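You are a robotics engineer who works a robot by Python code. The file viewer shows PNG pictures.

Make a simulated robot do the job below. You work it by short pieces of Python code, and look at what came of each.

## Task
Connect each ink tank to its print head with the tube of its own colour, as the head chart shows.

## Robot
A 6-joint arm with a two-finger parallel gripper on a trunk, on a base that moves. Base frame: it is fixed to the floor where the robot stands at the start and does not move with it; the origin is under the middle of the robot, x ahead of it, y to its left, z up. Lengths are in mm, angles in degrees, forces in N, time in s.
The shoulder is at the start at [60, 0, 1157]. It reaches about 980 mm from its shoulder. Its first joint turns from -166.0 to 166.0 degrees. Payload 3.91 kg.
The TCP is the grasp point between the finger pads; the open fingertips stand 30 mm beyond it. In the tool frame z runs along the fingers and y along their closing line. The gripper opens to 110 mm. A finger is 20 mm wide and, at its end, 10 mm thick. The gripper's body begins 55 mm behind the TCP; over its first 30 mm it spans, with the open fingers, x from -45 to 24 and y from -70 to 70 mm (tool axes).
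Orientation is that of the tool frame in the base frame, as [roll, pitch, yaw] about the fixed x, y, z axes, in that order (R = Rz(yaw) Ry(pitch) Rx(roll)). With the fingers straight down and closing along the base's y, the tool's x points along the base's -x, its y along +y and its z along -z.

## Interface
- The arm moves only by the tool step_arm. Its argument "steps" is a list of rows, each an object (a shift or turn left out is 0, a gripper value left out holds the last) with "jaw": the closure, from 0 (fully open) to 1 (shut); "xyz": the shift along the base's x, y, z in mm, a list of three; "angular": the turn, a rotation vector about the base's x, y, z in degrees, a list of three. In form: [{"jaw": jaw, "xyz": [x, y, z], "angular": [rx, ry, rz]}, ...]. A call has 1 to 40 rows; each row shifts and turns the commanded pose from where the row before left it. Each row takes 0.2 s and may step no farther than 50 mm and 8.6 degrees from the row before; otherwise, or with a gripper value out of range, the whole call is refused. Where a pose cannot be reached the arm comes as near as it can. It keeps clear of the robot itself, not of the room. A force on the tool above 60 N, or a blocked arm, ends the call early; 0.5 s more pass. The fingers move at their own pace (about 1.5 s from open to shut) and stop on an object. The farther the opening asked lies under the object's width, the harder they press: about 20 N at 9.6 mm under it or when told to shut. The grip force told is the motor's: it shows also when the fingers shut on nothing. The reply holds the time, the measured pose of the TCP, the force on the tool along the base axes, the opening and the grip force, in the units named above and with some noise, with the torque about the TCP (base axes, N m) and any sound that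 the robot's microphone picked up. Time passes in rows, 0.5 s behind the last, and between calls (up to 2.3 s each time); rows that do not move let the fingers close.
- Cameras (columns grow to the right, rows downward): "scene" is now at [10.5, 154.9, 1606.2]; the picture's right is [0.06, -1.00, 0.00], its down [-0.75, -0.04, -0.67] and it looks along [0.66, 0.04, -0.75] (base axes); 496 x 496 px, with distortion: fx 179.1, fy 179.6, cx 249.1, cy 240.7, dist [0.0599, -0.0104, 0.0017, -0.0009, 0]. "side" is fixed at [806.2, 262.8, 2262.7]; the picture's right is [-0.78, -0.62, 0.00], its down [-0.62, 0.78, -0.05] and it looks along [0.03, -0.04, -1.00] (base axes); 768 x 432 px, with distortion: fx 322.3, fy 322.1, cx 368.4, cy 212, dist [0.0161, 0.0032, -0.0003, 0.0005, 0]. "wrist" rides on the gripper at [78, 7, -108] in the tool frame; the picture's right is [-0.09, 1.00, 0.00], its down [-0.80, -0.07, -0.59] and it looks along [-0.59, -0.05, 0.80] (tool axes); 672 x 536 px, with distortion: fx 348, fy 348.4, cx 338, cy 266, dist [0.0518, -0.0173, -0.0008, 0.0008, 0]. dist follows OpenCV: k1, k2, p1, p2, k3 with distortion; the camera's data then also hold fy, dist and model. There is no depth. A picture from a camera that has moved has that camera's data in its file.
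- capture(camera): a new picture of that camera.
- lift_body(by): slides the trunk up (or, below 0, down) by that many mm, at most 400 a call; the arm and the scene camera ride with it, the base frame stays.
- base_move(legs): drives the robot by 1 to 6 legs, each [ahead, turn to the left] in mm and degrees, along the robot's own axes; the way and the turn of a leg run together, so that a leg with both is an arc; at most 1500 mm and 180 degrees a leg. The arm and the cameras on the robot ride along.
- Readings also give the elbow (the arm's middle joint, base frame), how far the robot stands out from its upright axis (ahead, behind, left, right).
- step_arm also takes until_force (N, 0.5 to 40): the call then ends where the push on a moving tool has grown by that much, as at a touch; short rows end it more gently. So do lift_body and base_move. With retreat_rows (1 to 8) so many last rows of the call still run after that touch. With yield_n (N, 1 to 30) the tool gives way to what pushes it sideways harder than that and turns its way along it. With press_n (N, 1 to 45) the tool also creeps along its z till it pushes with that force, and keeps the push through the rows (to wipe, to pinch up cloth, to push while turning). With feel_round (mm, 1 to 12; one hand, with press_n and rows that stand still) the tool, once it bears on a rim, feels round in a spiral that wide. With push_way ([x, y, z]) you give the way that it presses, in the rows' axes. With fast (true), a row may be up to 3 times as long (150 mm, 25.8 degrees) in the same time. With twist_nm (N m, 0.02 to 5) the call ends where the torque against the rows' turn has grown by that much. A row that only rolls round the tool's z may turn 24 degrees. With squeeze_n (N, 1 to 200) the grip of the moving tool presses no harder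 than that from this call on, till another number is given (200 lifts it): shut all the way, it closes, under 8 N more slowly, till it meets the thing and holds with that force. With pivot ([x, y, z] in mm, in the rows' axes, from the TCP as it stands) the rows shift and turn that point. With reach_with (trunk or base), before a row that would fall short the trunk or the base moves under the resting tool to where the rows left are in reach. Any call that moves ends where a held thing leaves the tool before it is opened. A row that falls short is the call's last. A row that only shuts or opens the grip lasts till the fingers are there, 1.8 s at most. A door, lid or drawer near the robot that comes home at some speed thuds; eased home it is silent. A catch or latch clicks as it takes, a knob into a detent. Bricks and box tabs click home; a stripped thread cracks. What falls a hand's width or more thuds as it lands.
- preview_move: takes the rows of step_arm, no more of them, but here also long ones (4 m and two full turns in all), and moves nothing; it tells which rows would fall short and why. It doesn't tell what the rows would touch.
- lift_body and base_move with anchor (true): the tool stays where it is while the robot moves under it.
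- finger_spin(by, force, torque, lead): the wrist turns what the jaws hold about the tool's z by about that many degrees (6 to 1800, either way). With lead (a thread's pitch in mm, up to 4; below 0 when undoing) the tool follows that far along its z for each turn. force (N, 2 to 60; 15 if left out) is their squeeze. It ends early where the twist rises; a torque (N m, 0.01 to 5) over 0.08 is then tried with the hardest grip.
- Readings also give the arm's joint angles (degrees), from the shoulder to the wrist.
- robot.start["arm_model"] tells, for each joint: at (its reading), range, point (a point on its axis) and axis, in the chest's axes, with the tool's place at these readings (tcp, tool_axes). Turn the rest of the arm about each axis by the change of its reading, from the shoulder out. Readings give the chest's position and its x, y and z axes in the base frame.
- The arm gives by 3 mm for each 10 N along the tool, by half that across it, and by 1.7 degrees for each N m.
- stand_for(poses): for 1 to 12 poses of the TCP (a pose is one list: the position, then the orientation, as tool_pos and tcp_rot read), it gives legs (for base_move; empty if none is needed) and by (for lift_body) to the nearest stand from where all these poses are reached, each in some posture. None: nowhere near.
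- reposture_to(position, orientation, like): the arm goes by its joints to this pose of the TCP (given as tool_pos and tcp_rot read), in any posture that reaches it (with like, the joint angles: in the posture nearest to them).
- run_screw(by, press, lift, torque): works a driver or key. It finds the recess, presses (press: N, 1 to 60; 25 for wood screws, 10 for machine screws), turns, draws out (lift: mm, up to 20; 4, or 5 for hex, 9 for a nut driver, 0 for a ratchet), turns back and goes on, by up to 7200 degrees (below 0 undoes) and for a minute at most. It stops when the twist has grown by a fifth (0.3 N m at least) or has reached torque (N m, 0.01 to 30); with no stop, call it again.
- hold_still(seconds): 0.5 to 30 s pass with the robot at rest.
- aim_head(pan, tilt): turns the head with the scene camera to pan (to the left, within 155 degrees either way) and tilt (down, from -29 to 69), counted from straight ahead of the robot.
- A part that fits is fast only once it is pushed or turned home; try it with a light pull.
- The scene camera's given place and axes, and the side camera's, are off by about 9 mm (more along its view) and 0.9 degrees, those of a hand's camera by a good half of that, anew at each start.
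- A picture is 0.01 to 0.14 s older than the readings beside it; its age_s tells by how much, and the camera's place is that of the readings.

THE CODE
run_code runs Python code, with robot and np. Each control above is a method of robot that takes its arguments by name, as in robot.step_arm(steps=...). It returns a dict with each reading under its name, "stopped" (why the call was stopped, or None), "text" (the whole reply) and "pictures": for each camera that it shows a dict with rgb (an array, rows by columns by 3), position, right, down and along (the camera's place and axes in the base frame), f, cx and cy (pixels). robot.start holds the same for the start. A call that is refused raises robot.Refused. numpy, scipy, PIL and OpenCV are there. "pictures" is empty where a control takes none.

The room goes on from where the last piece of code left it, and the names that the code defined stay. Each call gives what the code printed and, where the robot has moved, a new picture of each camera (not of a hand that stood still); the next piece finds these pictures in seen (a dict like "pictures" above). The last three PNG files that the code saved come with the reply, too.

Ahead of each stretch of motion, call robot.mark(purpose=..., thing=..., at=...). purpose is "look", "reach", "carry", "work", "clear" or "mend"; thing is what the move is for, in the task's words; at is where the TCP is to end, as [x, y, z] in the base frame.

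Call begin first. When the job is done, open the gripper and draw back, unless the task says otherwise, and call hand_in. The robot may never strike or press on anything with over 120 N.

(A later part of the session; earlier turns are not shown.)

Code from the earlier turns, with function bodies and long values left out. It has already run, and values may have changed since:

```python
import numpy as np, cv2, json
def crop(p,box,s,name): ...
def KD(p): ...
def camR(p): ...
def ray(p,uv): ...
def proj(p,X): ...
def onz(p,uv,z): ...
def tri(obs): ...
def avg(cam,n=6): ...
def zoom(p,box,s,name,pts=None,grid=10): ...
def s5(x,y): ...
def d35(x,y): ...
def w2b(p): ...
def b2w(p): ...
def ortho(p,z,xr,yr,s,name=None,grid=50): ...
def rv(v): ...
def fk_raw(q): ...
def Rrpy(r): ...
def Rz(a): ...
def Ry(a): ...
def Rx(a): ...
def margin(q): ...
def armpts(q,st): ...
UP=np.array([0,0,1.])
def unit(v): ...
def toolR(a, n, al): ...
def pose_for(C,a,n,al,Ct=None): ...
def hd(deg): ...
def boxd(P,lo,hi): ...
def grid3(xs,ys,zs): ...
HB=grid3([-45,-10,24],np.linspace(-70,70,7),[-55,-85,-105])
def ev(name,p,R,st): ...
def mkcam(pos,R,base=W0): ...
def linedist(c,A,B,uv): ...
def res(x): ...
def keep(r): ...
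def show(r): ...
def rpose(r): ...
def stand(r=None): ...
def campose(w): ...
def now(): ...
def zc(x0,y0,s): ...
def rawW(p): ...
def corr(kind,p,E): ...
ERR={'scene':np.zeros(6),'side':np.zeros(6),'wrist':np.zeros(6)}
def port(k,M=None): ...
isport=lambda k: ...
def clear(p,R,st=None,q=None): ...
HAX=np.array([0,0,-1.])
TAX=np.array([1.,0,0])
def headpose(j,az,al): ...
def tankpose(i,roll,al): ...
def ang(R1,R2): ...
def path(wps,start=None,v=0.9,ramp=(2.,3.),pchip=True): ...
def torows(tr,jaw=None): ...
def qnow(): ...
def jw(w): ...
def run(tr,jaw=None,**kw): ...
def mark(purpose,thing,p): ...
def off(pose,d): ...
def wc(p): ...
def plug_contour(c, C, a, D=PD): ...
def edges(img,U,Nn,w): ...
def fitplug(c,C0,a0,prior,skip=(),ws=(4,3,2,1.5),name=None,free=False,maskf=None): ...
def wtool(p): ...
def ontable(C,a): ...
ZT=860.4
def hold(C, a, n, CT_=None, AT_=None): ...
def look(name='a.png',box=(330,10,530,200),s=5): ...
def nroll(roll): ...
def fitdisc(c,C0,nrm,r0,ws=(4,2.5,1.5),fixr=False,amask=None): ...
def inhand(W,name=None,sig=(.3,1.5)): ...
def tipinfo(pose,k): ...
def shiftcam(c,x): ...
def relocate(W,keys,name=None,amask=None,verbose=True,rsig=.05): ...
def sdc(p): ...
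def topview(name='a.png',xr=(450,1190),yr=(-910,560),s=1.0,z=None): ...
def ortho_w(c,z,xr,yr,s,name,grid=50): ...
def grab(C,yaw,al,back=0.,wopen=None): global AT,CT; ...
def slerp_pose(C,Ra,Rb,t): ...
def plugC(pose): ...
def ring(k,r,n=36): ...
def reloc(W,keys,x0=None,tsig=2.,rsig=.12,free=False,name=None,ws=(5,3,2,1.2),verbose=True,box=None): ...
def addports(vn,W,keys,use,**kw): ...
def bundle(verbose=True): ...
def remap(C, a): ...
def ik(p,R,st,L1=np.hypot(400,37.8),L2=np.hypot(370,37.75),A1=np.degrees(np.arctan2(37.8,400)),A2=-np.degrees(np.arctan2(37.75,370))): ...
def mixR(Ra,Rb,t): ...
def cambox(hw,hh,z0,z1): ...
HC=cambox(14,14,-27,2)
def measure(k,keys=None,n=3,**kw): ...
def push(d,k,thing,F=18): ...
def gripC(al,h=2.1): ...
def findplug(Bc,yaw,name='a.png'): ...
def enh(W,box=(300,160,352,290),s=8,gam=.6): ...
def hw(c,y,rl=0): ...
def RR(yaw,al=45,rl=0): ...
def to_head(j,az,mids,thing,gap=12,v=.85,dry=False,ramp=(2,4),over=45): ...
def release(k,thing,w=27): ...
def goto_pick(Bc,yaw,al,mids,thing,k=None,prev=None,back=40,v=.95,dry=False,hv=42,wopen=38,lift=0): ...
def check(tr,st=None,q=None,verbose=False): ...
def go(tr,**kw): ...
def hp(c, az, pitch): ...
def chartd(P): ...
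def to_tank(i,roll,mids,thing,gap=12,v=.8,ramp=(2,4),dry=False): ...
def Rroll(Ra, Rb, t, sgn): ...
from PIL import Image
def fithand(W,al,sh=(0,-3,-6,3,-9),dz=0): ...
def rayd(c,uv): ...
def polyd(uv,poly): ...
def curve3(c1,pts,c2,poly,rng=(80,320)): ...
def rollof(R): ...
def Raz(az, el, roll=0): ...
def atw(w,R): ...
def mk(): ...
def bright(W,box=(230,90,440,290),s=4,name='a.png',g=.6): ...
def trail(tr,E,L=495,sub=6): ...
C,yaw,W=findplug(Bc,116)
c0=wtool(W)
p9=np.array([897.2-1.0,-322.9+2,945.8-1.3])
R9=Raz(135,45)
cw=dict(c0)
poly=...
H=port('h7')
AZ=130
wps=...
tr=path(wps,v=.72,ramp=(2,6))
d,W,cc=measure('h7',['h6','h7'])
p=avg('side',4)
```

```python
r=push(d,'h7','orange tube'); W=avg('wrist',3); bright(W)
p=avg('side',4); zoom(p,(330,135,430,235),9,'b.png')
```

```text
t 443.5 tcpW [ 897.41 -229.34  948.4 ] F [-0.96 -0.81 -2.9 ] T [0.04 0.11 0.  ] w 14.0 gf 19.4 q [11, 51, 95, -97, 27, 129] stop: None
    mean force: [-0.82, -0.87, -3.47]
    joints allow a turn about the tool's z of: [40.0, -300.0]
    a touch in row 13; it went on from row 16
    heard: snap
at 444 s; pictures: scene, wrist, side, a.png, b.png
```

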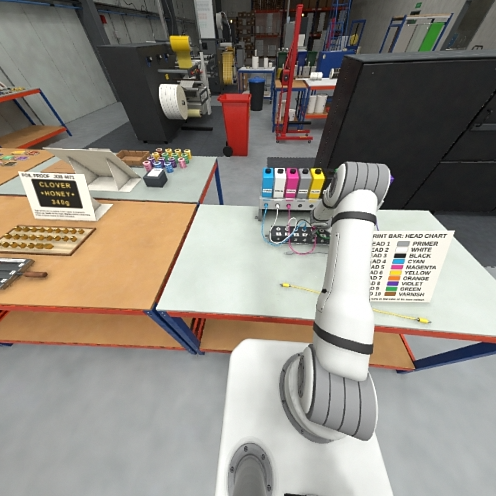

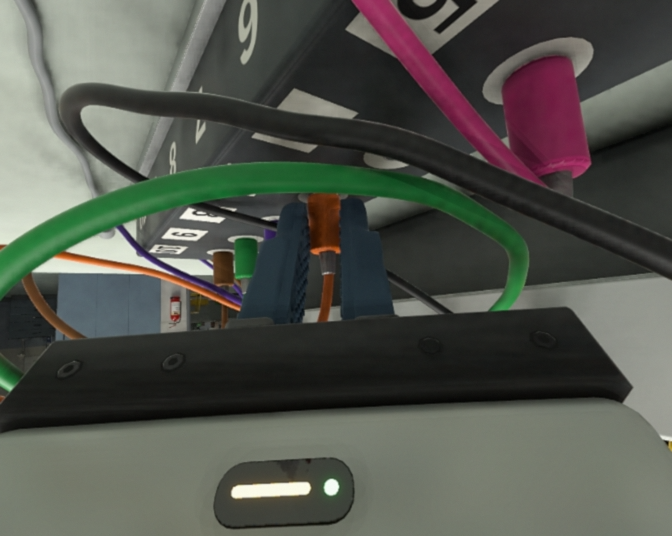

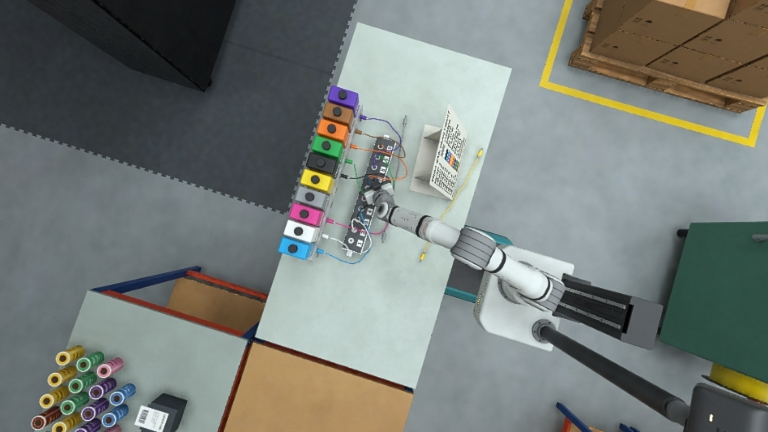

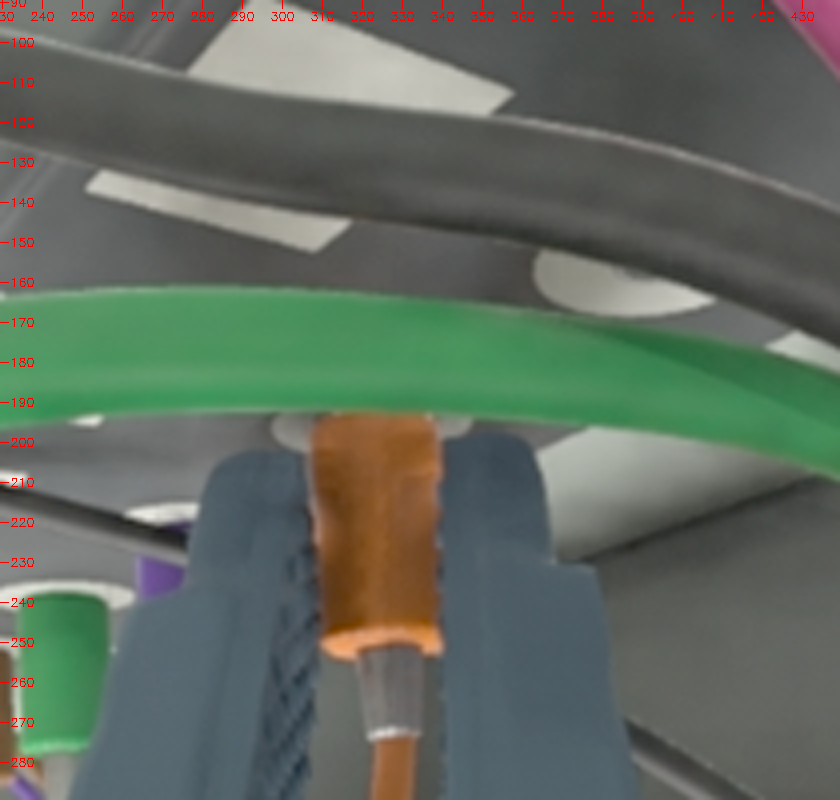

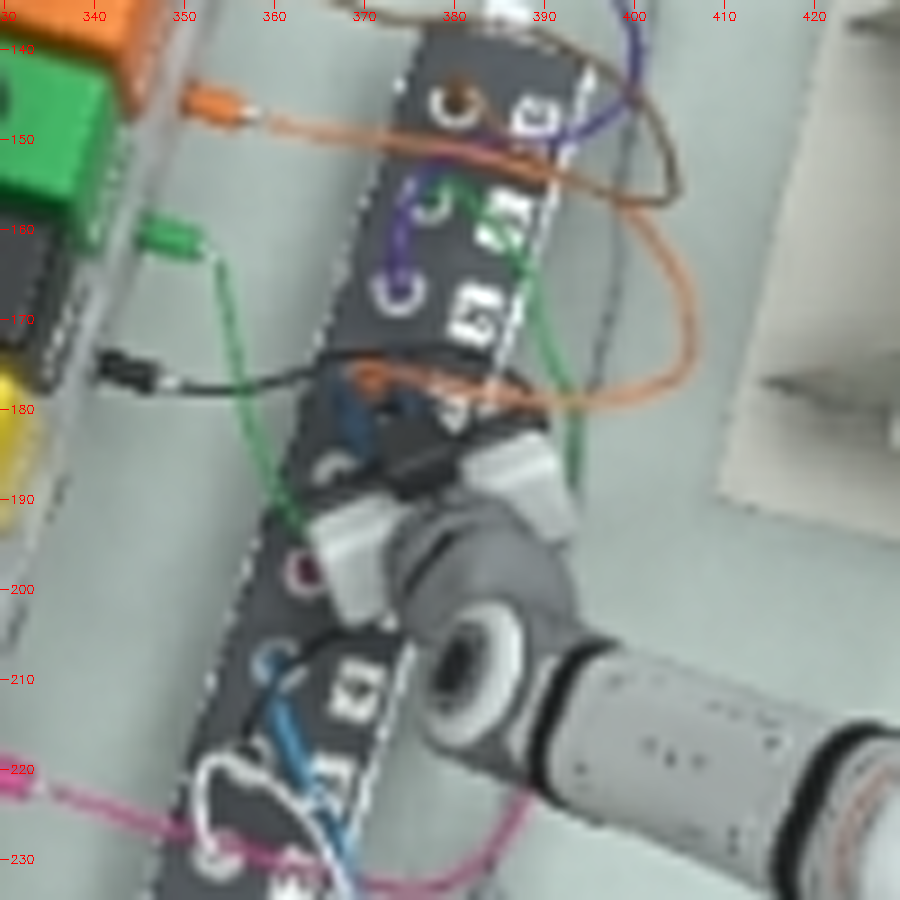

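```python
p=topview('a.png',xr=(700,900),yr=(-600,60),s=2)
for yw in (70,78,86,97): ev('grey %d'%yw,*pose_for([783,-22,ZT+7],hd(yw),UP,45),stand())
Bc=np.array([783,-22,ZT+7]); s=now(); g=pose_for(Bc,hd(80),UP,45)
mids=[([835,-150,1065],.28),([785,-70,1050],.78)]
tr=goto_pick(Bc,80,45,mids,'primer tube','h7','orange tube',back=42,lift=10,dry=True,wopen=30); q=check(tr,verbose=True)
for t in tr[::2]: print(t[0].round(),'cam',(t[0]+HC@t[1].T).mean(0).round(),'zmin',(t[0]+np.r_[HB,HC]@t[1].T)[:,2].min().round())
```

```text
grey 70 [([19, 53, 105, 71, 48, 29], 42), ([19, 53, 105, -109, -48, -151], 21)] (33, 'body-bar')
grey 78 [([19, 55, 101, 63, 52, 31], 46), ([19, 55, 101, -117, -52, -149], 23)] (22, 'body-bar')
grey 86 [([18, 56, 96, 55, 57, 33], 51), ([18, 56, 96, -125, -57, -147], 25)] (11, 'body-bar')
grey 97 [([17, 59, 89, 46, 63, 33], 52), ([17, 59, 89, -134, -63, -147], 25)] (-5, 'body-bar')
rows 17 clear (29, 'wrist-chart', 14) joint margin 45 max dq 22 min|q6| 27 q end [ 19.  50. 101.  58.  55.  35.]
grasp [([19, 55, 100, 61, 53, 32], 47), ([19, 55, 100, -119, -53, -148], 24)] (19, 'body-bar')
0 [ 894. -223.  957.] [ 10.  50.  96. -96.  28. 128.] (43, 'fing-bar')
1 [ 881. -207.  984.] [  9.  45. 100. -94.  28. 127.] (70, 'fing-bar')
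2 [ 863. -186. 1020.] [  8.  39. 102. -79.  27. 115.] (96, 'body-chart')
3 [ 852. -172. 1045.] [  8.  35. 102. -57.  27.  98.] (93, 'body-chart')
4 [ 843. -160. 1060.] [  9.  33. 101. -38.  29.  84.] (90, 'body-chart')
5 [ 835. -150. 1065.] [  9.  32. 100. -23.  31.  74.] (87, 'body-chart')
6 [ 827. -138. 1065.] [ 10.  32.  99. -11.  34.  67.] (83, 'body-chart')
7 [ 818. -126. 1064.] [11. 32. 99. -0. 37. 62.] (81, 'body-chart')
8 [ 809. -113. 1062.] [12. 32. 99.  9. 41. 58.] (81, 'body-chart')
9 [ 800.  -99. 1060.] [ 13.  32. 100.  17.  44.  55.] (82, 'body-chart')
10 [ 792.  -86. 1057.] [ 14.  32. 101.  25.  47.  52.] (85, 'body-chart')
11 [ 787.  -74. 1052.] [ 16.  33. 101.  32.  50.  50.] (91, 'body-chart')
12 [ 783.  -64. 1040.] [ 17.  35. 102.  40.  53.  48.] (77, 'wrist-chart')
13 [ 781.  -56. 1000.] [ 18.  41. 102.  48.  54.  43.] (42, 'wrist-chart')
14 [779. -50. 963.] [ 19.  46. 102.  54.  54.  38.] (29, 'wrist-chart')
15 [779. -47. 940.] [ 19.  49. 101.  57.  55.  36.] (33, 'wrist-chart')
16 [779. -46. 933.] [ 19.  50. 101.  58.  55.  35.] (33, 'fore-chart')
rows 17 clear (29, 'wrist-chart', 14) joint margin 45 max dq 22 min|q6| 27 q end [ 19.  50. 101.  58.  55.  35.]
[ 898. -228.  948.] cam [ 817. -111.  971.] zmin 954.0
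[ 881. -207.  984.] cam [ 800.  -90. 1007.] zmin 990.0
[ 852. -172. 1045.] cam [ 783.  -56. 1095.] zmin 1072.0
[ 835. -150. 1065.] cam [ 782.  -43. 1146.] zmin 1097.0
[ 818. -126. 1064.] cam [ 781.  -38. 1172.] zmin 1103.0
[ 800.  -99. 1060.] cam [ 779.  -37. 1188.] zmin 1095.0
[ 787.  -74. 1052.] cam [ 779.  -43. 1192.] zmin 1075.0
[ 781.  -56. 1000.] cam [ 784.  -59. 1144.] zmin 1013.0
[779. -47. 940.] cam [ 787.  -70. 1082.] zmin 948.0
at 444 s; pictures: a.png
```

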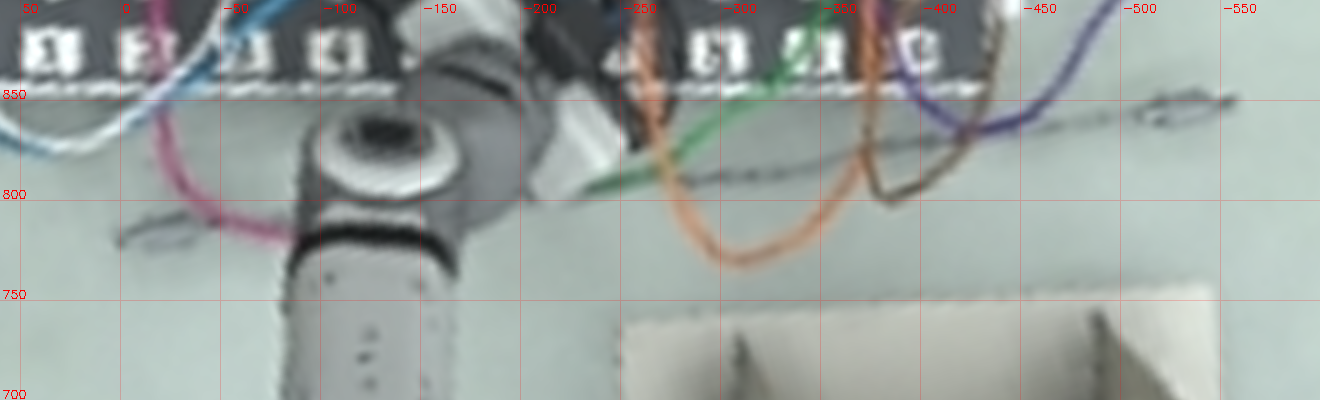

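```python
mids=[([838,-155,1060],.26),([788,-62,1045],.78)]
goto_pick(Bc,81,45,mids,'primer tube','h7','orange tube',back=42,lift=10,wopen=30,v=.85); C,yaw,W=findplug(Bc,98)
bright(W,(220,150,480,340),4,'b.png',g=1)
```

```text
rows 18 clear (33, 'wrist-chart', 15) joint margin 45 max dq 20 min|q6| 27 q end [ 19.  50. 100.  57.  56.  35.]
grasp [([19, 55, 99, 60, 54, 32], 48), ([19, 55, 99, -120, -54, -148], 24)] (18, 'body-bar')
t 448.4 tcpW [776.91 -48.   930.  ] F [-0.86  0.55  0.2 ] T [ 0.02  0.02 -0.01] w 29.4 gf 0.1 q [19, 50, 101, 58, 56, 35] stop: None
    joints allow a turn about the tool's z of: [130.0, -200.0]
   miss [-1.41  0.04 -2.72] 0.22 deg
plug [782.95 -22.71 867.4 ] yaw 96.6 err 0.16 45
at 448 s; pictures: scene, wrist, side, a.png, b.png
```

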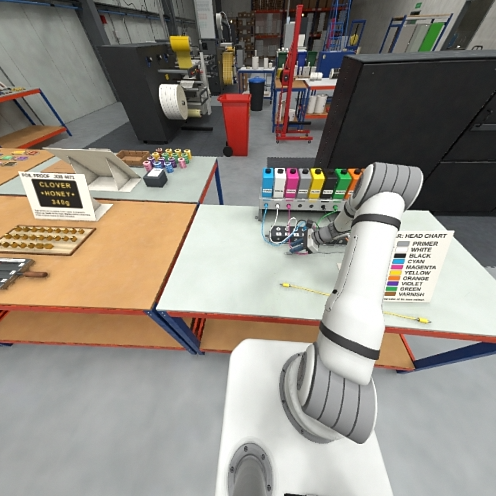

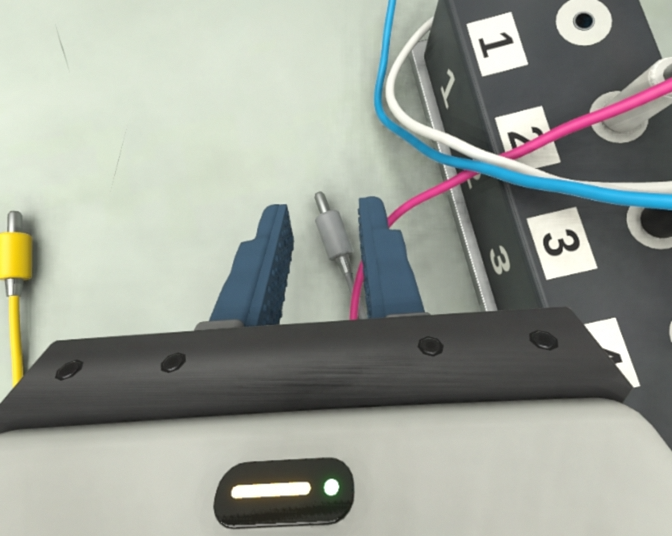

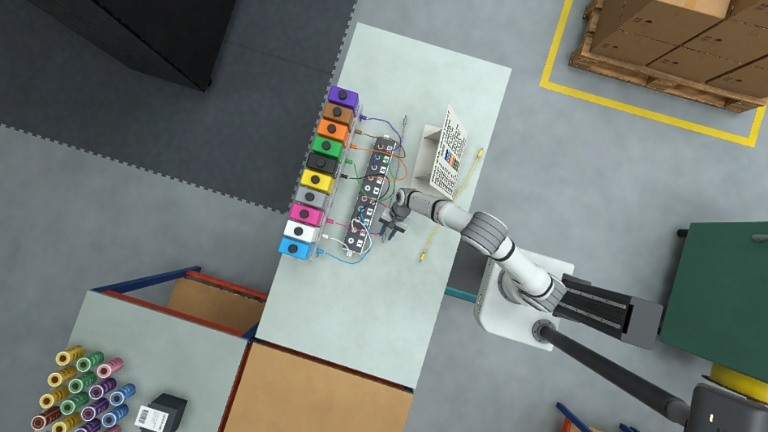

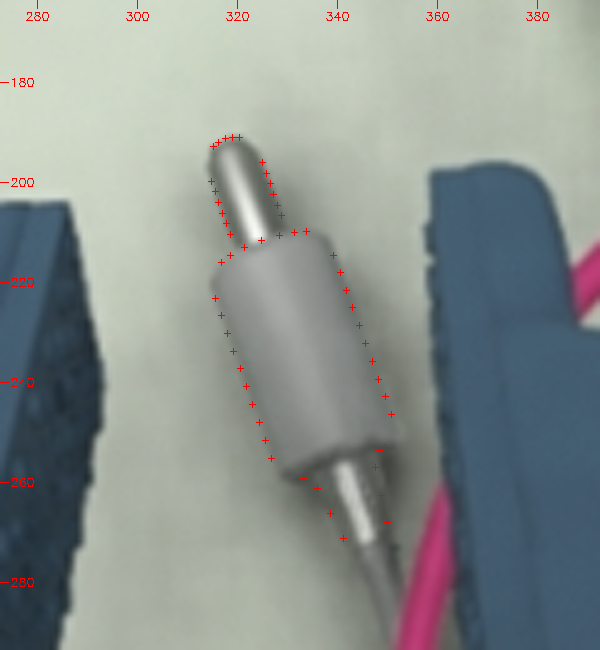

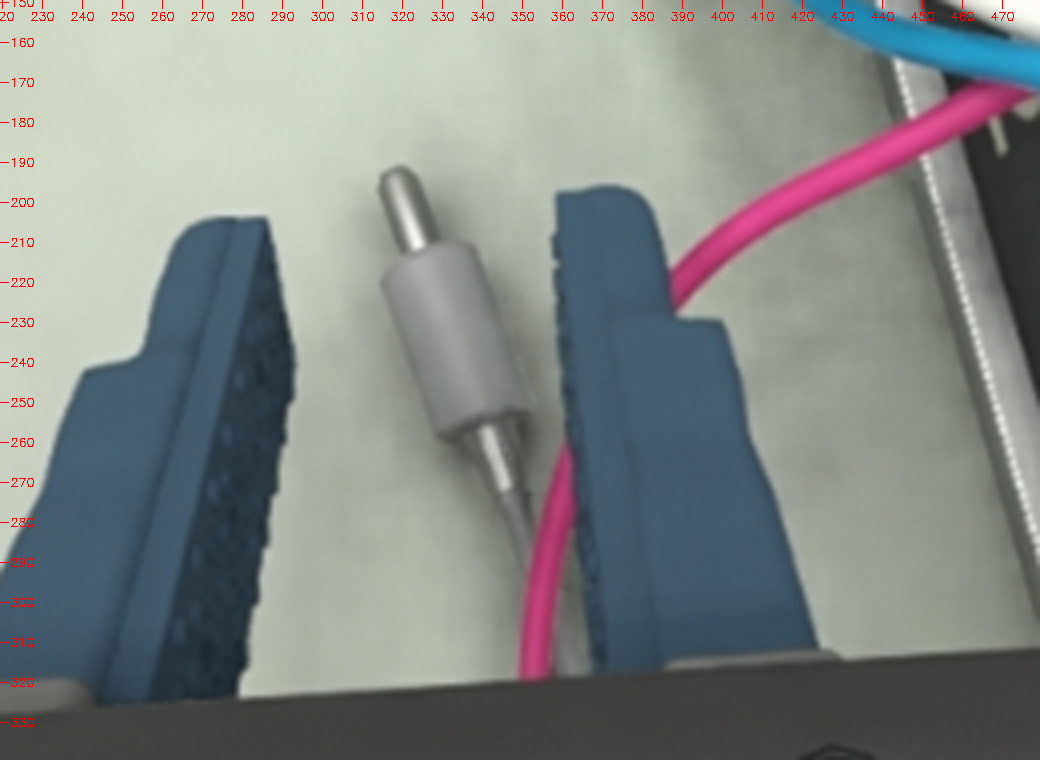

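```python
cw=wc(W); a=hd(81); l=np.cross(UP,a)
for uv,wd in [((353,312),7.6),((356,288),7.7),((362,266),7.8),((390,221),8.4),((405,207),8.8),((430,193),9.3),((455,180),10)]:
    o,dd=rayd(cw,uv); t=4.4*348/wd/(dd@np.array(cw['along'])); P=o+t*dd; print(uv,P.round(0),'along %.0f lat %.0f h %.0f'%((P-C)@a,(P-C)@l,P[2]-ZT))
poly=proj(sdc(p),np.array([[x,y,ZT+7] for x,y in [(870,-19),(850,-20),(820,-25),(803,-35),(792,-48),(786,-65),(782,-85)]],float))
V=curve3(cw,[(353,312),(356,288),(362,266),(390,221),(405,207),(430,193),(455,180)],sdc(p),poly,rng=(140,205))
print(np.c_[(V-C)@a,(V-C)@l,V[:,2]-ZT].round(0))
```

```text
(353, 312) [784. -67. 856.] along -44 lat -8 h -5
(356, 288) [789. -54. 860.] along -30 lat -11 h -0
(362, 266) [795. -43. 864.] along -18 lat -15 h 4
(390, 221) [814. -26. 881.] along 2 lat -31 h 20
(405, 207) [821. -23. 889.] along 6 lat -38 h 29
(430, 193) [832. -22. 899.] along 9 lat -48 h 38
(455, 180) [841. -22. 910.] along 10 lat -57 h 50
(353, 312) [784. -67. 855.] 0.3
(356, 288) [789. -54. 856.] 0.1
(362, 266) [793. -48. 898.] 0.0
(390, 221) [810. -32. 907.] 0.0
(405, 207) [818. -27. 906.] 0.0
(430, 193) [830. -24. 907.] 0.0
(455, 180) [840. -22. 911.] 0.0
[[-44.  -8.  -5.]
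 [-30. -11.  -5.]
 [-23. -14.  37.]
 [ -5. -28.  46.]
 [  1. -35.  46.]
 [  6. -47.  46.]
 [ 10. -57.  51.]]
at 448 s; pictures: none, as the robot has not moved
```

```python
W=grab(C,82,45,back=0,wopen=25); CT,AT=fithand(W,45)
bright(W,(220,150,480,340),4,'b.png',g=1)
```

```text
t 452.9 tcpW [780.74 -42.51 889.2 ] F [-0.87 -0.31  0.2 ] T [ 0.01  0.04 -0.03] w 13.7 gf 19.6 q [19, 56, 98, 59, 54, 32] stop: None
    joints allow a turn about the tool's z of: [140.0, -200.0]
    a touch in row 16; it went on from row 17
corner z 863.0 CT [-2.32  0.33 30.9 ] AT [ 0.71 -0.    0.71] e 0.16 24 front gap 4.2
corner z 863.0 CT [-2.32  0.34 30.9 ] AT [ 0.71 -0.    0.71] e 0.15 24 front gap 4.2
at 453 s; pictures: scene, wrist, side, a.png, b.png
```

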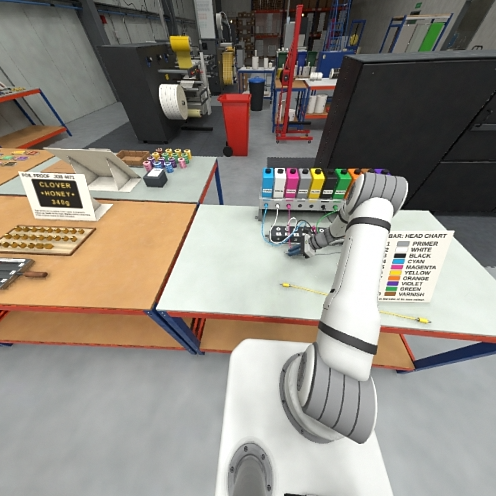

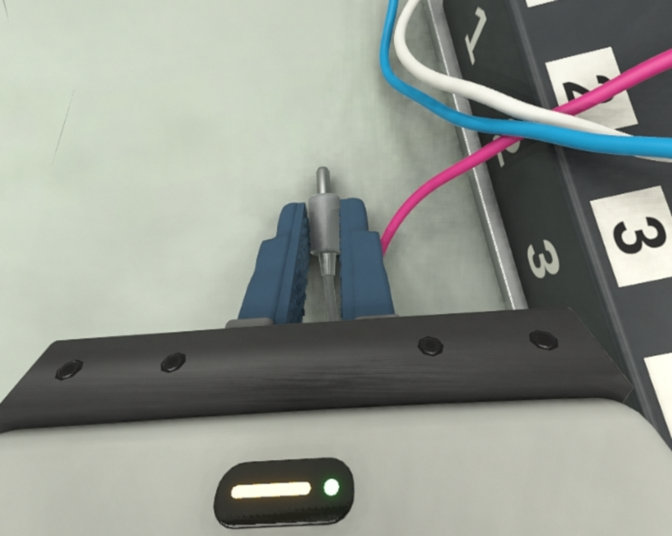

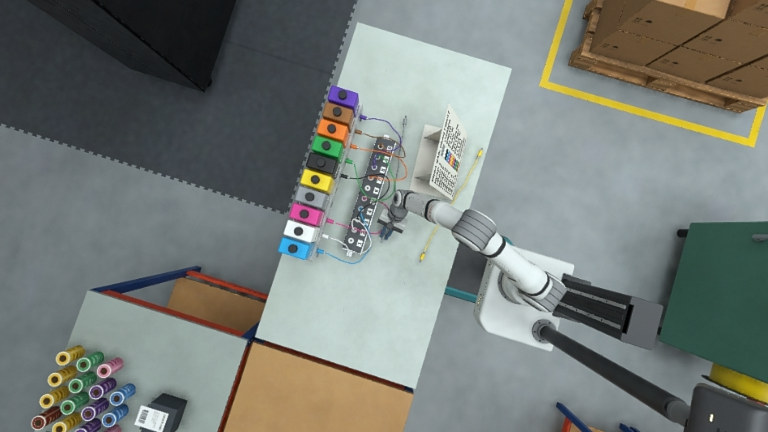

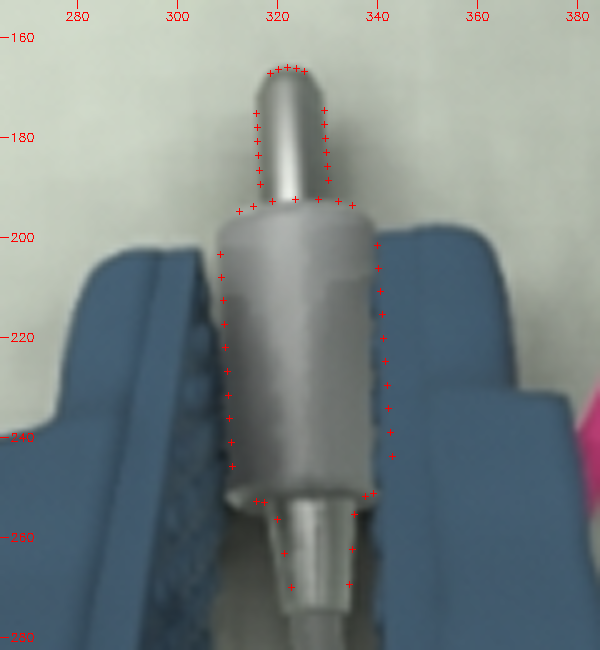

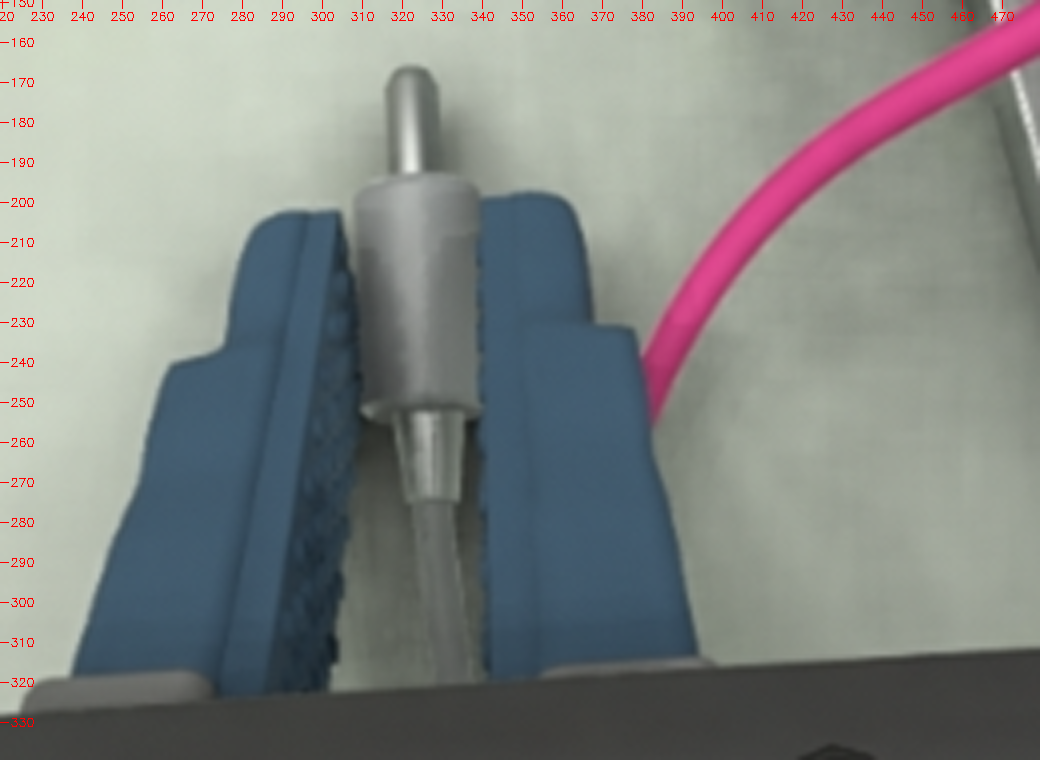

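```python
wps=[hw([772,-2,877],86),hw([735,65,892],96),hw([690,160,925],101),hw([668,225,975],102)]
tr=path(wps,v=.5,ramp=(2,3)); print(trail(tr,[844,-535]).round(0)[::2])
mark('carry','primer tube',tr[-1][0]); go(tr)
p=topview('a.png',xr=(450,1050),yr=(-600,330),s=1.25)
sc=avg('scene',3); zoom(sc,(250,200,380,320),7,'b.png')
```

```text
[[ 780.  -17.  870.  843. -531.]
 [ 760.   19.  882.  838. -492.]
 [ 738.   60.  891.  830. -446.]
 [ 717.  101.  902.  821. -401.]
 [ 697.  142.  917.  810. -354.]
 [ 682.  181.  938.  799. -308.]
 [ 671.  214.  964.  789. -267.]
 [ 668.  225.  975.  786. -252.]]
rows 15 clear (20, 'body-bar', 0) joint margin 30 max dq 2 min|q6| 52 q end [ -9.  36. 117.  64.  52.  35.]
t 456.2 tcpW [673.28 204.   997.1 ] F [-0.24 -0.34 -0.3 ] T [ 0.01 -0.01 -0.01] w 13.7 gf 19.9 q [-9, 37, 116, 64, 52, 35] stop: None
    joints allow a turn about the tool's z of: [130.0, -200.0]
   miss [ 1.01 -0.53 -1.32] 0.22 deg
at 456 s; pictures: scene, wrist, side, a.png, b.png
```

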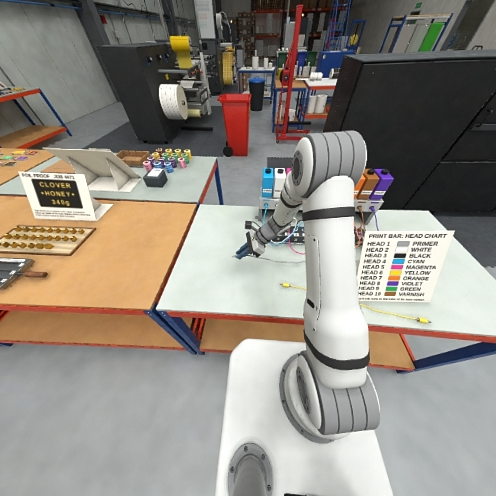

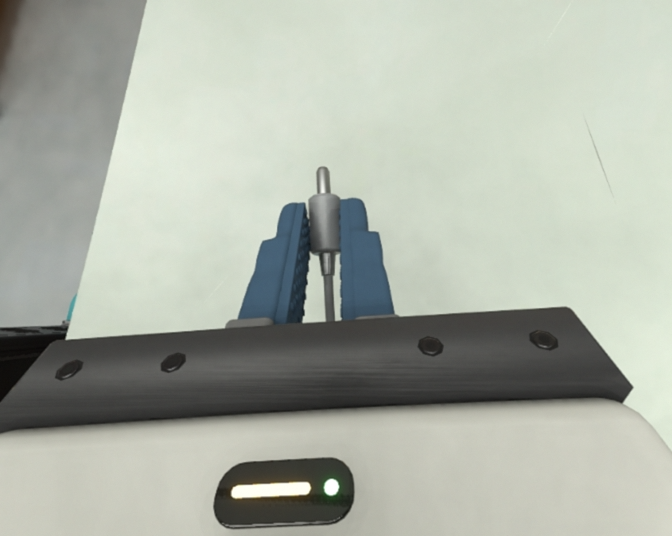

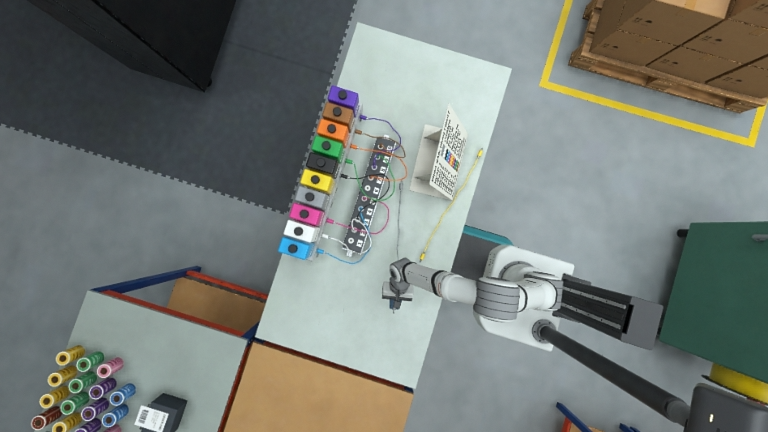

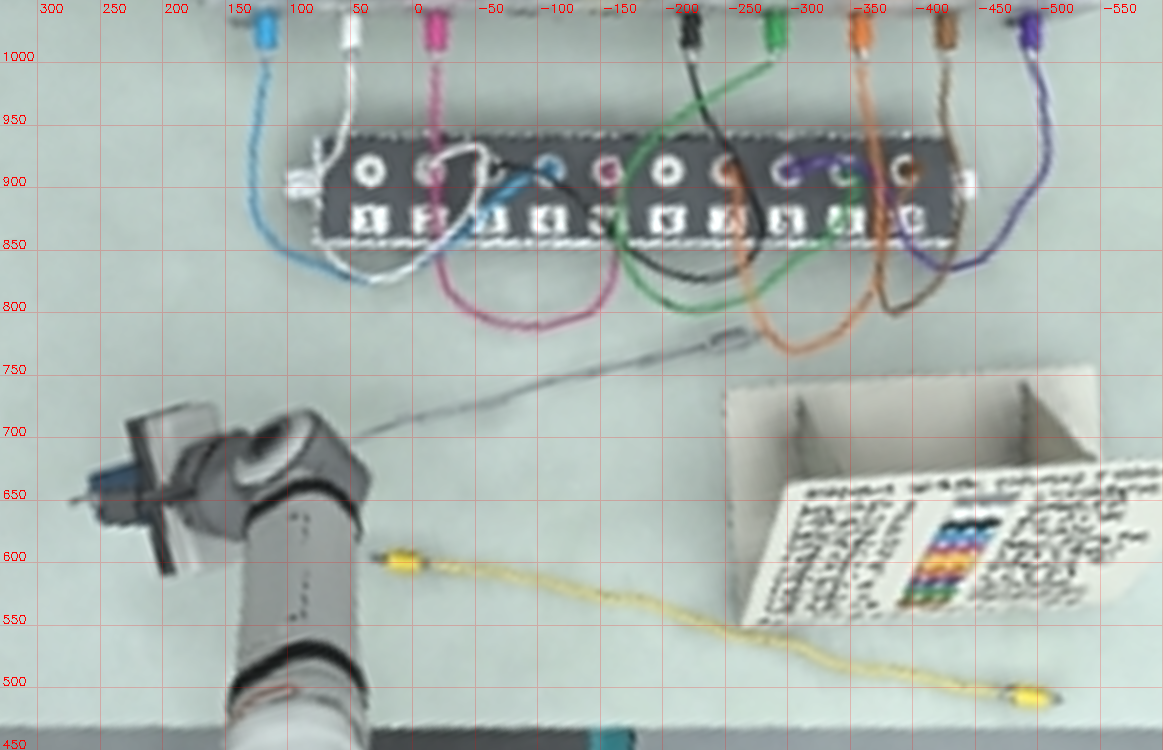

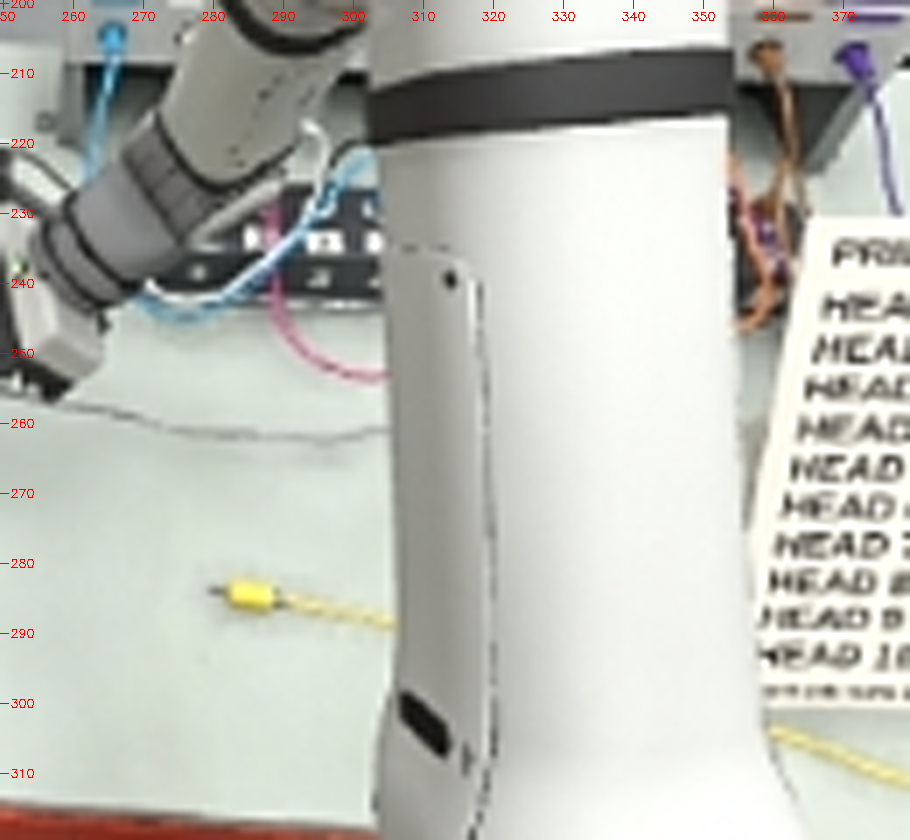

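```python
wps=[hw([660,228,1150],98),hw([672,208,1295],80,-3),hw([692,178,1355],60,-6),hw([706,155,1385],48,-8)]
tr=path(wps,v=.7,ramp=(2,12)); q=check(tr,verbose=True); print(trail(tr,[780,-252]).round(0)[::2])
```

```text
0 [ 672.  205. 1006.] [ -9.  36. 117.  63.  53.  36.] (152, 'body-table')
1 [ 669.  206. 1031.] [ -9.  32. 117.  62.  54.  39.] (178, 'body-table')
2 [ 666.  207. 1066.] [ -9.  28. 117.  60.  55.  44.] (208, 'body-bar')
3 [ 664.  208. 1100.] [ -9.  24. 117.  57.  57.  49.] (237, 'body-bar')
4 [ 663.  208. 1134.] [ -9.  20. 116.  55.  59.  53.] (266, 'body-bar')
5 [ 662.  208. 1168.] [ -9.  16. 115.  54.  61.  59.] (293, 'body-rack')
6 [ 663.  207. 1203.] [ -9.  13. 114.  53.  63.  65.] (300, 'body-rack')
7 [ 664.  203. 1237.] [ -9.  10. 112.  51.  64.  71.] (311, 'upper-table')
8 [ 666.  198. 1271.] [ -8.   7. 110.  50.  65.  78.] (311, 'upper-table')
9 [ 668.  191. 1304.] [ -8.   4. 108.  49.  66.  86.] (311, 'upper-table')
10 [ 671.  185. 1328.] [ -7.   2. 107.  48.  65.  93.] (311, 'upper-table')
11 [ 674.  178. 1345.] [ -7.   0. 106.  48.  64.  99.] (311, 'upper-table')
12 [ 677.  171. 1358.] [ -6.  -1. 105.  47.  63. 104.] (311, 'upper-table')
13 [ 681.  165. 1369.] [ -6.  -2. 105.  46.  62. 108.] (311, 'upper-table')
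14 [ 684.  159. 1379.] [ -5.  -3. 104.  45.  61. 112.] (311, 'upper-table')
15 [ 686.  154. 1387.] [ -5.  -4. 104.  44.  60. 116.] (311, 'upper-table')
16 [ 689.  149. 1394.] [ -5.  -4. 103.  43.  59. 119.] (311, 'upper-table')
17 [ 691.  145. 1399.] [ -5.  -4. 103.  42.  59. 121.] (311, 'upper-table')
18 [ 693.  142. 1403.] [ -4.  -5. 102.  42.  59. 123.] (311, 'upper-table')
19 [ 694.  140. 1406.] [ -4.  -5. 102.  41.  58. 125.] (311, 'upper-table')
20 [ 694.  138. 1408.] [ -4.  -5. 102.  41.  58. 125.] (311, 'upper-table')
21 [ 695.  138. 1408.] [ -4.  -5. 102.  41.  58. 126.] (311, 'upper-table')
rows 22 clear (152, 'body-table', 0) joint margin 30 max dq 8 min|q6| 53 q end [ -4.  -5. 102.  41.  58. 126.]
[[ 668.  225.  982.  780. -251.]
 [ 663.  227. 1042.  773. -222.]
 [ 660.  228. 1111.  763. -183.]
 [ 661.  227. 1179.  750. -134.]
 [ 666.  218. 1247.  736.  -77.]
 [ 674.  205. 1305.  720.  -15.]
 [ 684.  191. 1335.  708.   30.]
 [ 692.  178. 1355.  695.   87.]
 [ 699.  167. 1370.  685.  148.]
 [ 703.  159. 1380.  688.  141.]
 [ 706.  156. 1384.  690.  138.]]
at 456 s; pictures: none, as the robot has not moved
```

```python
mark('carry','primer tube',tr[-1][0]); go(tr)
for i in range(2):
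    sd=robot.capture(camera='side')['pictures']['side']
    ortho_w(sdc(sd),ZT+7,(480,850),(-200,300),1.5,'a%d.png'%i)
sc=robot.capture(camera='scene')['pictures']['scene']; zoom(sc,(240,210,330,300),7,'b.png')
T=port('t4'); RL=-20
wps=[hw([735,125,1335],35,-10),hw([790,65,1255],22,-14),hw([865,-15,1150],10,-18),hw([928,-70,1052],2,-20),hold(T+[-62,1,8],TAX,nroll(RL)),hold(T-[39,0,0],TAX,nroll(RL))]
tr=path(wps,v=.65,ramp=(4,4)); check(tr,verbose=True)
```

```text
rows 22 clear (152, 'body-table', 0) joint margin 30 max dq 8 min|q6| 53 q end [ -4.  -5. 102.  41.  58. 126.]
t 461.0 tcpW [ 695.2  138.3 1407.5] F [ 0.11 -0.26  0.4 ] T [ 0.02 -0.02 -0.01] w 13.6 gf 20.0 q [-4, -5, 102, 41, 58, 126] stop: None
    joints allow a turn about the tool's z of: [40.0, -290.0]
   miss [0.82 1.24 0.53] 0.29 deg
0 [ 696.  138. 1406.] [ -4.  -5. 102.  41.  58. 126.] (311, 'upper-table')
1 [ 700.  134. 1399.] [ -4.  -5. 103.  41.  56. 127.] (311, 'upper-table')
2 [ 705.  128. 1387.] [ -4.  -5. 105.  41.  53. 128.] (311, 'upper-table')
3 [ 715.  117. 1369.] [ -3.  -4. 107.  41.  48. 130.] (311, 'upper-table')
4 [ 728.  102. 1346.] [ -2.  -3. 110.  42.  44. 131.] (311, 'upper-table')
5 [ 742.   87. 1324.] [ -0.  -1. 111.  45.  40. 130.] (305, 'body-chart')
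6 [ 757.   70. 1302.] [  1.   1. 112.  48.  37. 128.] (280, 'body-chart')
7 [ 772.   54. 1280.] [  3.   4. 113.  52.  35. 125.] (256, 'body-chart')
8 [ 787.   38. 1258.] [  5.   7. 113.  56.  33. 122.] (233, 'body-chart')
9 [ 802.   21. 1237.] [  6.  10. 113.  60.  31. 118.] (210, 'body-chart')
10 [ 817.    5. 1215.] [  8.  13. 112.  64.  30. 114.] (188, 'body-chart')
11 [ 832.  -11. 1193.] [  9.  17. 111.  69.  29. 110.] (168, 'body-chart')
12 [ 847.  -26. 1171.] [ 10.  20. 110.  74.  27. 106.] (151, 'body-chart')
13 [ 862.  -41. 1148.] [ 11.  24. 109.  79.  27. 102.] (139, 'body-chart')
14 [ 877.  -56. 1125.] [ 12.  27. 107.  83.  26.  98.] (132, 'body-chart')
15 [ 892.  -68. 1101.] [ 13.  31. 105.  88.  25.  94.] (113, 'wrist-chart')
16 [ 907.  -78. 1076.] [ 13.  35. 103.  92.  24.  91.] (99, 'wrist-chart')
17 [ 921.  -84. 1049.] [ 13.  39. 100.  97.  24.  86.] (90, 'wrist-chart')
18 [ 934.  -88. 1025.] [ 13.  43.  98. 100.  23.  84.] (89, 'wrist-chart')
19 [ 950.  -89. 1015.] [13. 46. 94. 99. 23. 85.] (74, 'fing-rack')
20 [ 961.  -90. 1011.] [13. 47. 92. 97. 23. 88.] (63, 'fing-rack')
21 [ 965.  -90. 1010.] [13. 48. 91. 96. 23. 89.] (59, 'fing-rack')
rows 22 clear (59, 'fing-rack', 21) joint margin 34 max dq 5 min|q6| 23 q end [13. 48. 91. 96. 23. 89.]
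at 463 s; pictures: scene, wrist, side, a0.png, a1.png, b.png
```

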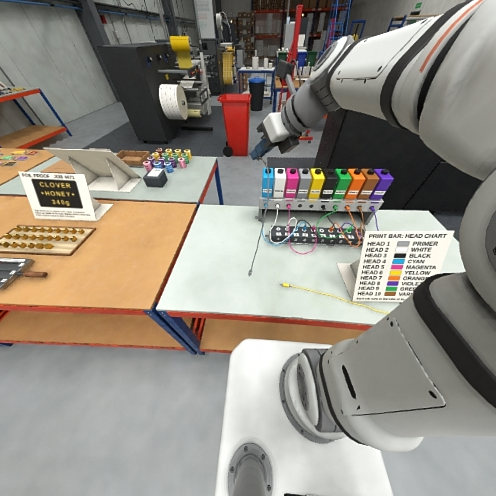

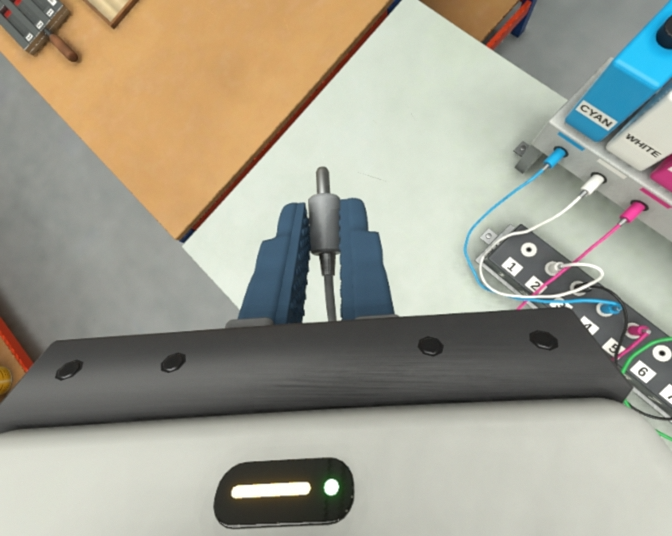

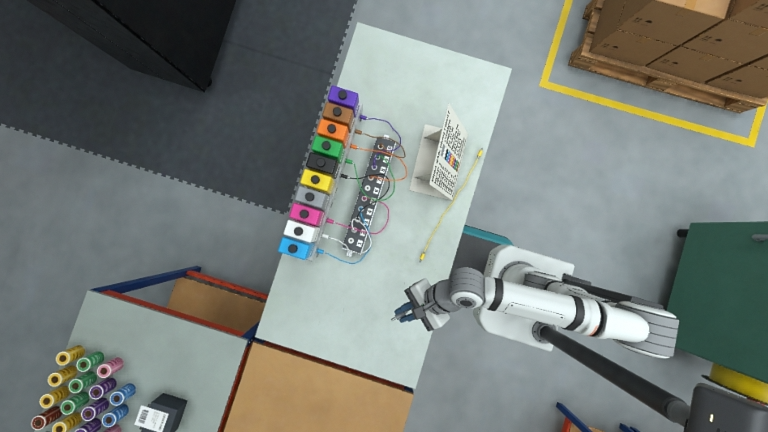

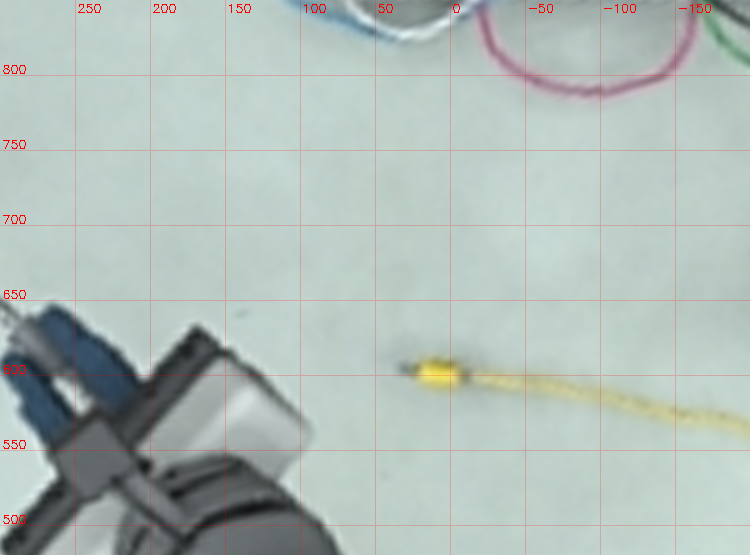

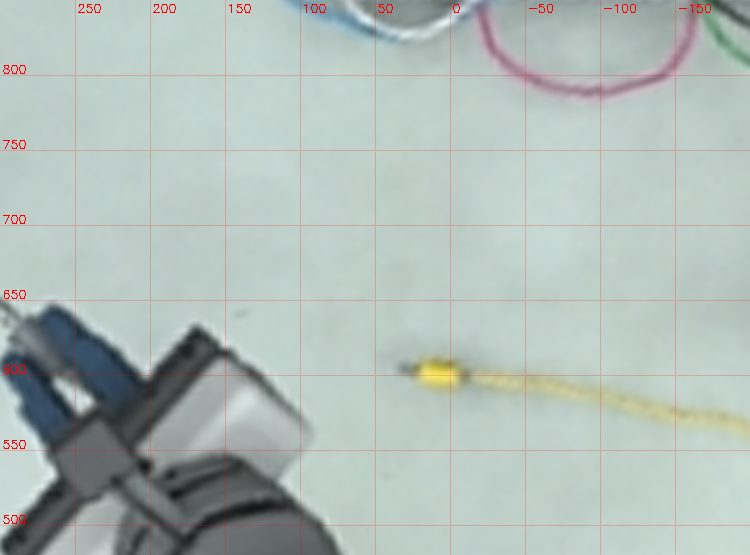

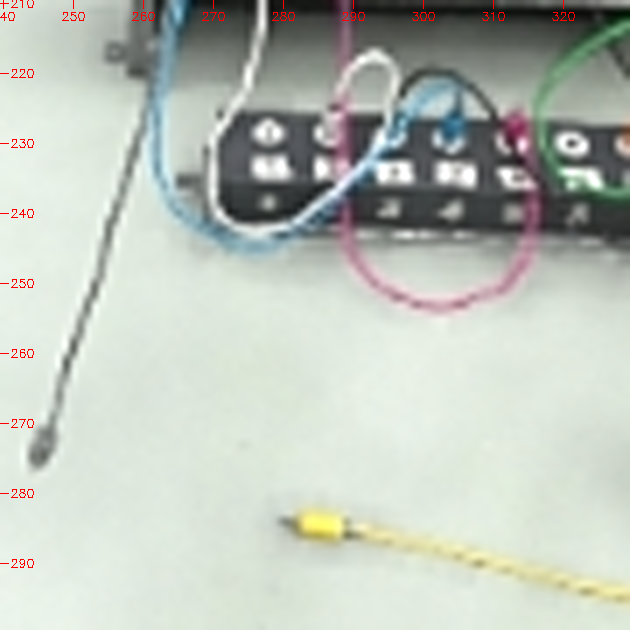

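```python
ims=[]
for i in range(6):
    r=robot.capture(camera='scene'); sc=r['pictures']['scene']; ims.append(sc)
    im=np.asarray(sc['rgb'],float); sub=im[255:300,225:300]; g=sub.mean(2); sat=sub.max(2)-sub.min(2)
    m=(g<150)&(sat<30); ys,xs=np.nonzero(m); yb=ys.max(); k=ys>=yb-5
    uv=(xs[k].mean()+225,ys[k].mean()+255); print(r.get('time'),np.round(uv,1),onz(corr('scene',sc,ERR),uv,915.).round())
Image.fromarray(np.hstack([np.asarray(s['rgb'])[200:300,225:305] for s in ims])).resize((1440,300),Image.LANCZOS).save('a.png')
```

```text
None [280.5 284. ] [[574.  36. 915.]]
None [280.5 284. ] [[574.  36. 915.]]
None [280.5 284. ] [[574.  36. 915.]]
None [280.5 284. ] [[574.  36. 915.]]
None [280.7 284.3] [[573.  35. 915.]]
None [283.7 284.7] [[572.  23. 915.]]
at 468 s; pictures: a.png
```

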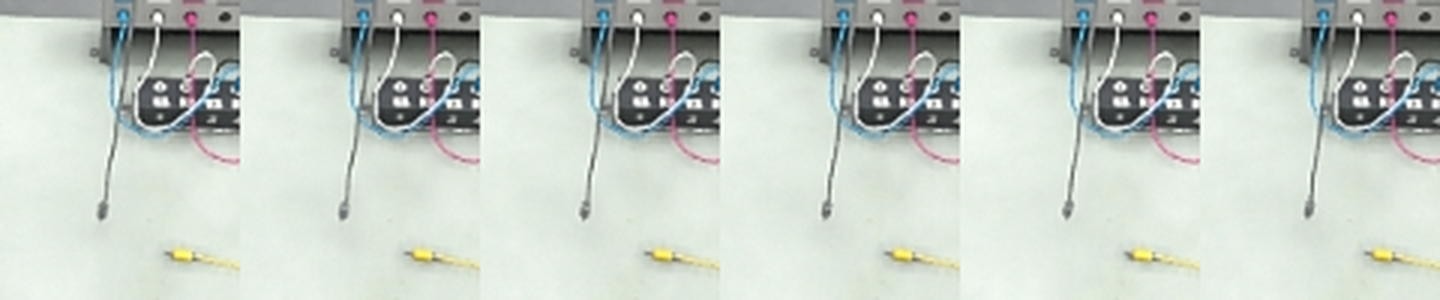

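```python
def endpos(sc,box=(225,255,276,282)):
    im=np.asarray(sc['rgb'],float); sub=im[box[1]:box[3],box[0]:box[2]]; g=sub.mean(2); sat=sub.max(2)-sub.min(2)
    m=(g<150)&(sat<30); ys,xs=np.nonzero(m); yb=ys.max(); k=ys>=yb-5
    uv=(xs[k].mean()+box[0],ys[k].mean()+box[1]); return np.round(uv,1),onz(corr('scene',sc,ERR),uv,915.).round()
print(endpos(ims[-1]))
for i in range(3):
    robot.hold_still(seconds=0.5); sc=robot.capture(camera='scene')['pictures']['scene']; print(endpos(sc))
```

```text
(array([261.2, 268.8]), array([[644., 118., 915.]]))
(array([262., 269.]), array([[644., 114., 915.]]))
(array([262.5, 268.6]), array([[646., 112., 915.]]))
(array([262.6, 268.9]), array([[645., 112., 915.]]))
at 470 s; pictures: scene, wrist, side
```

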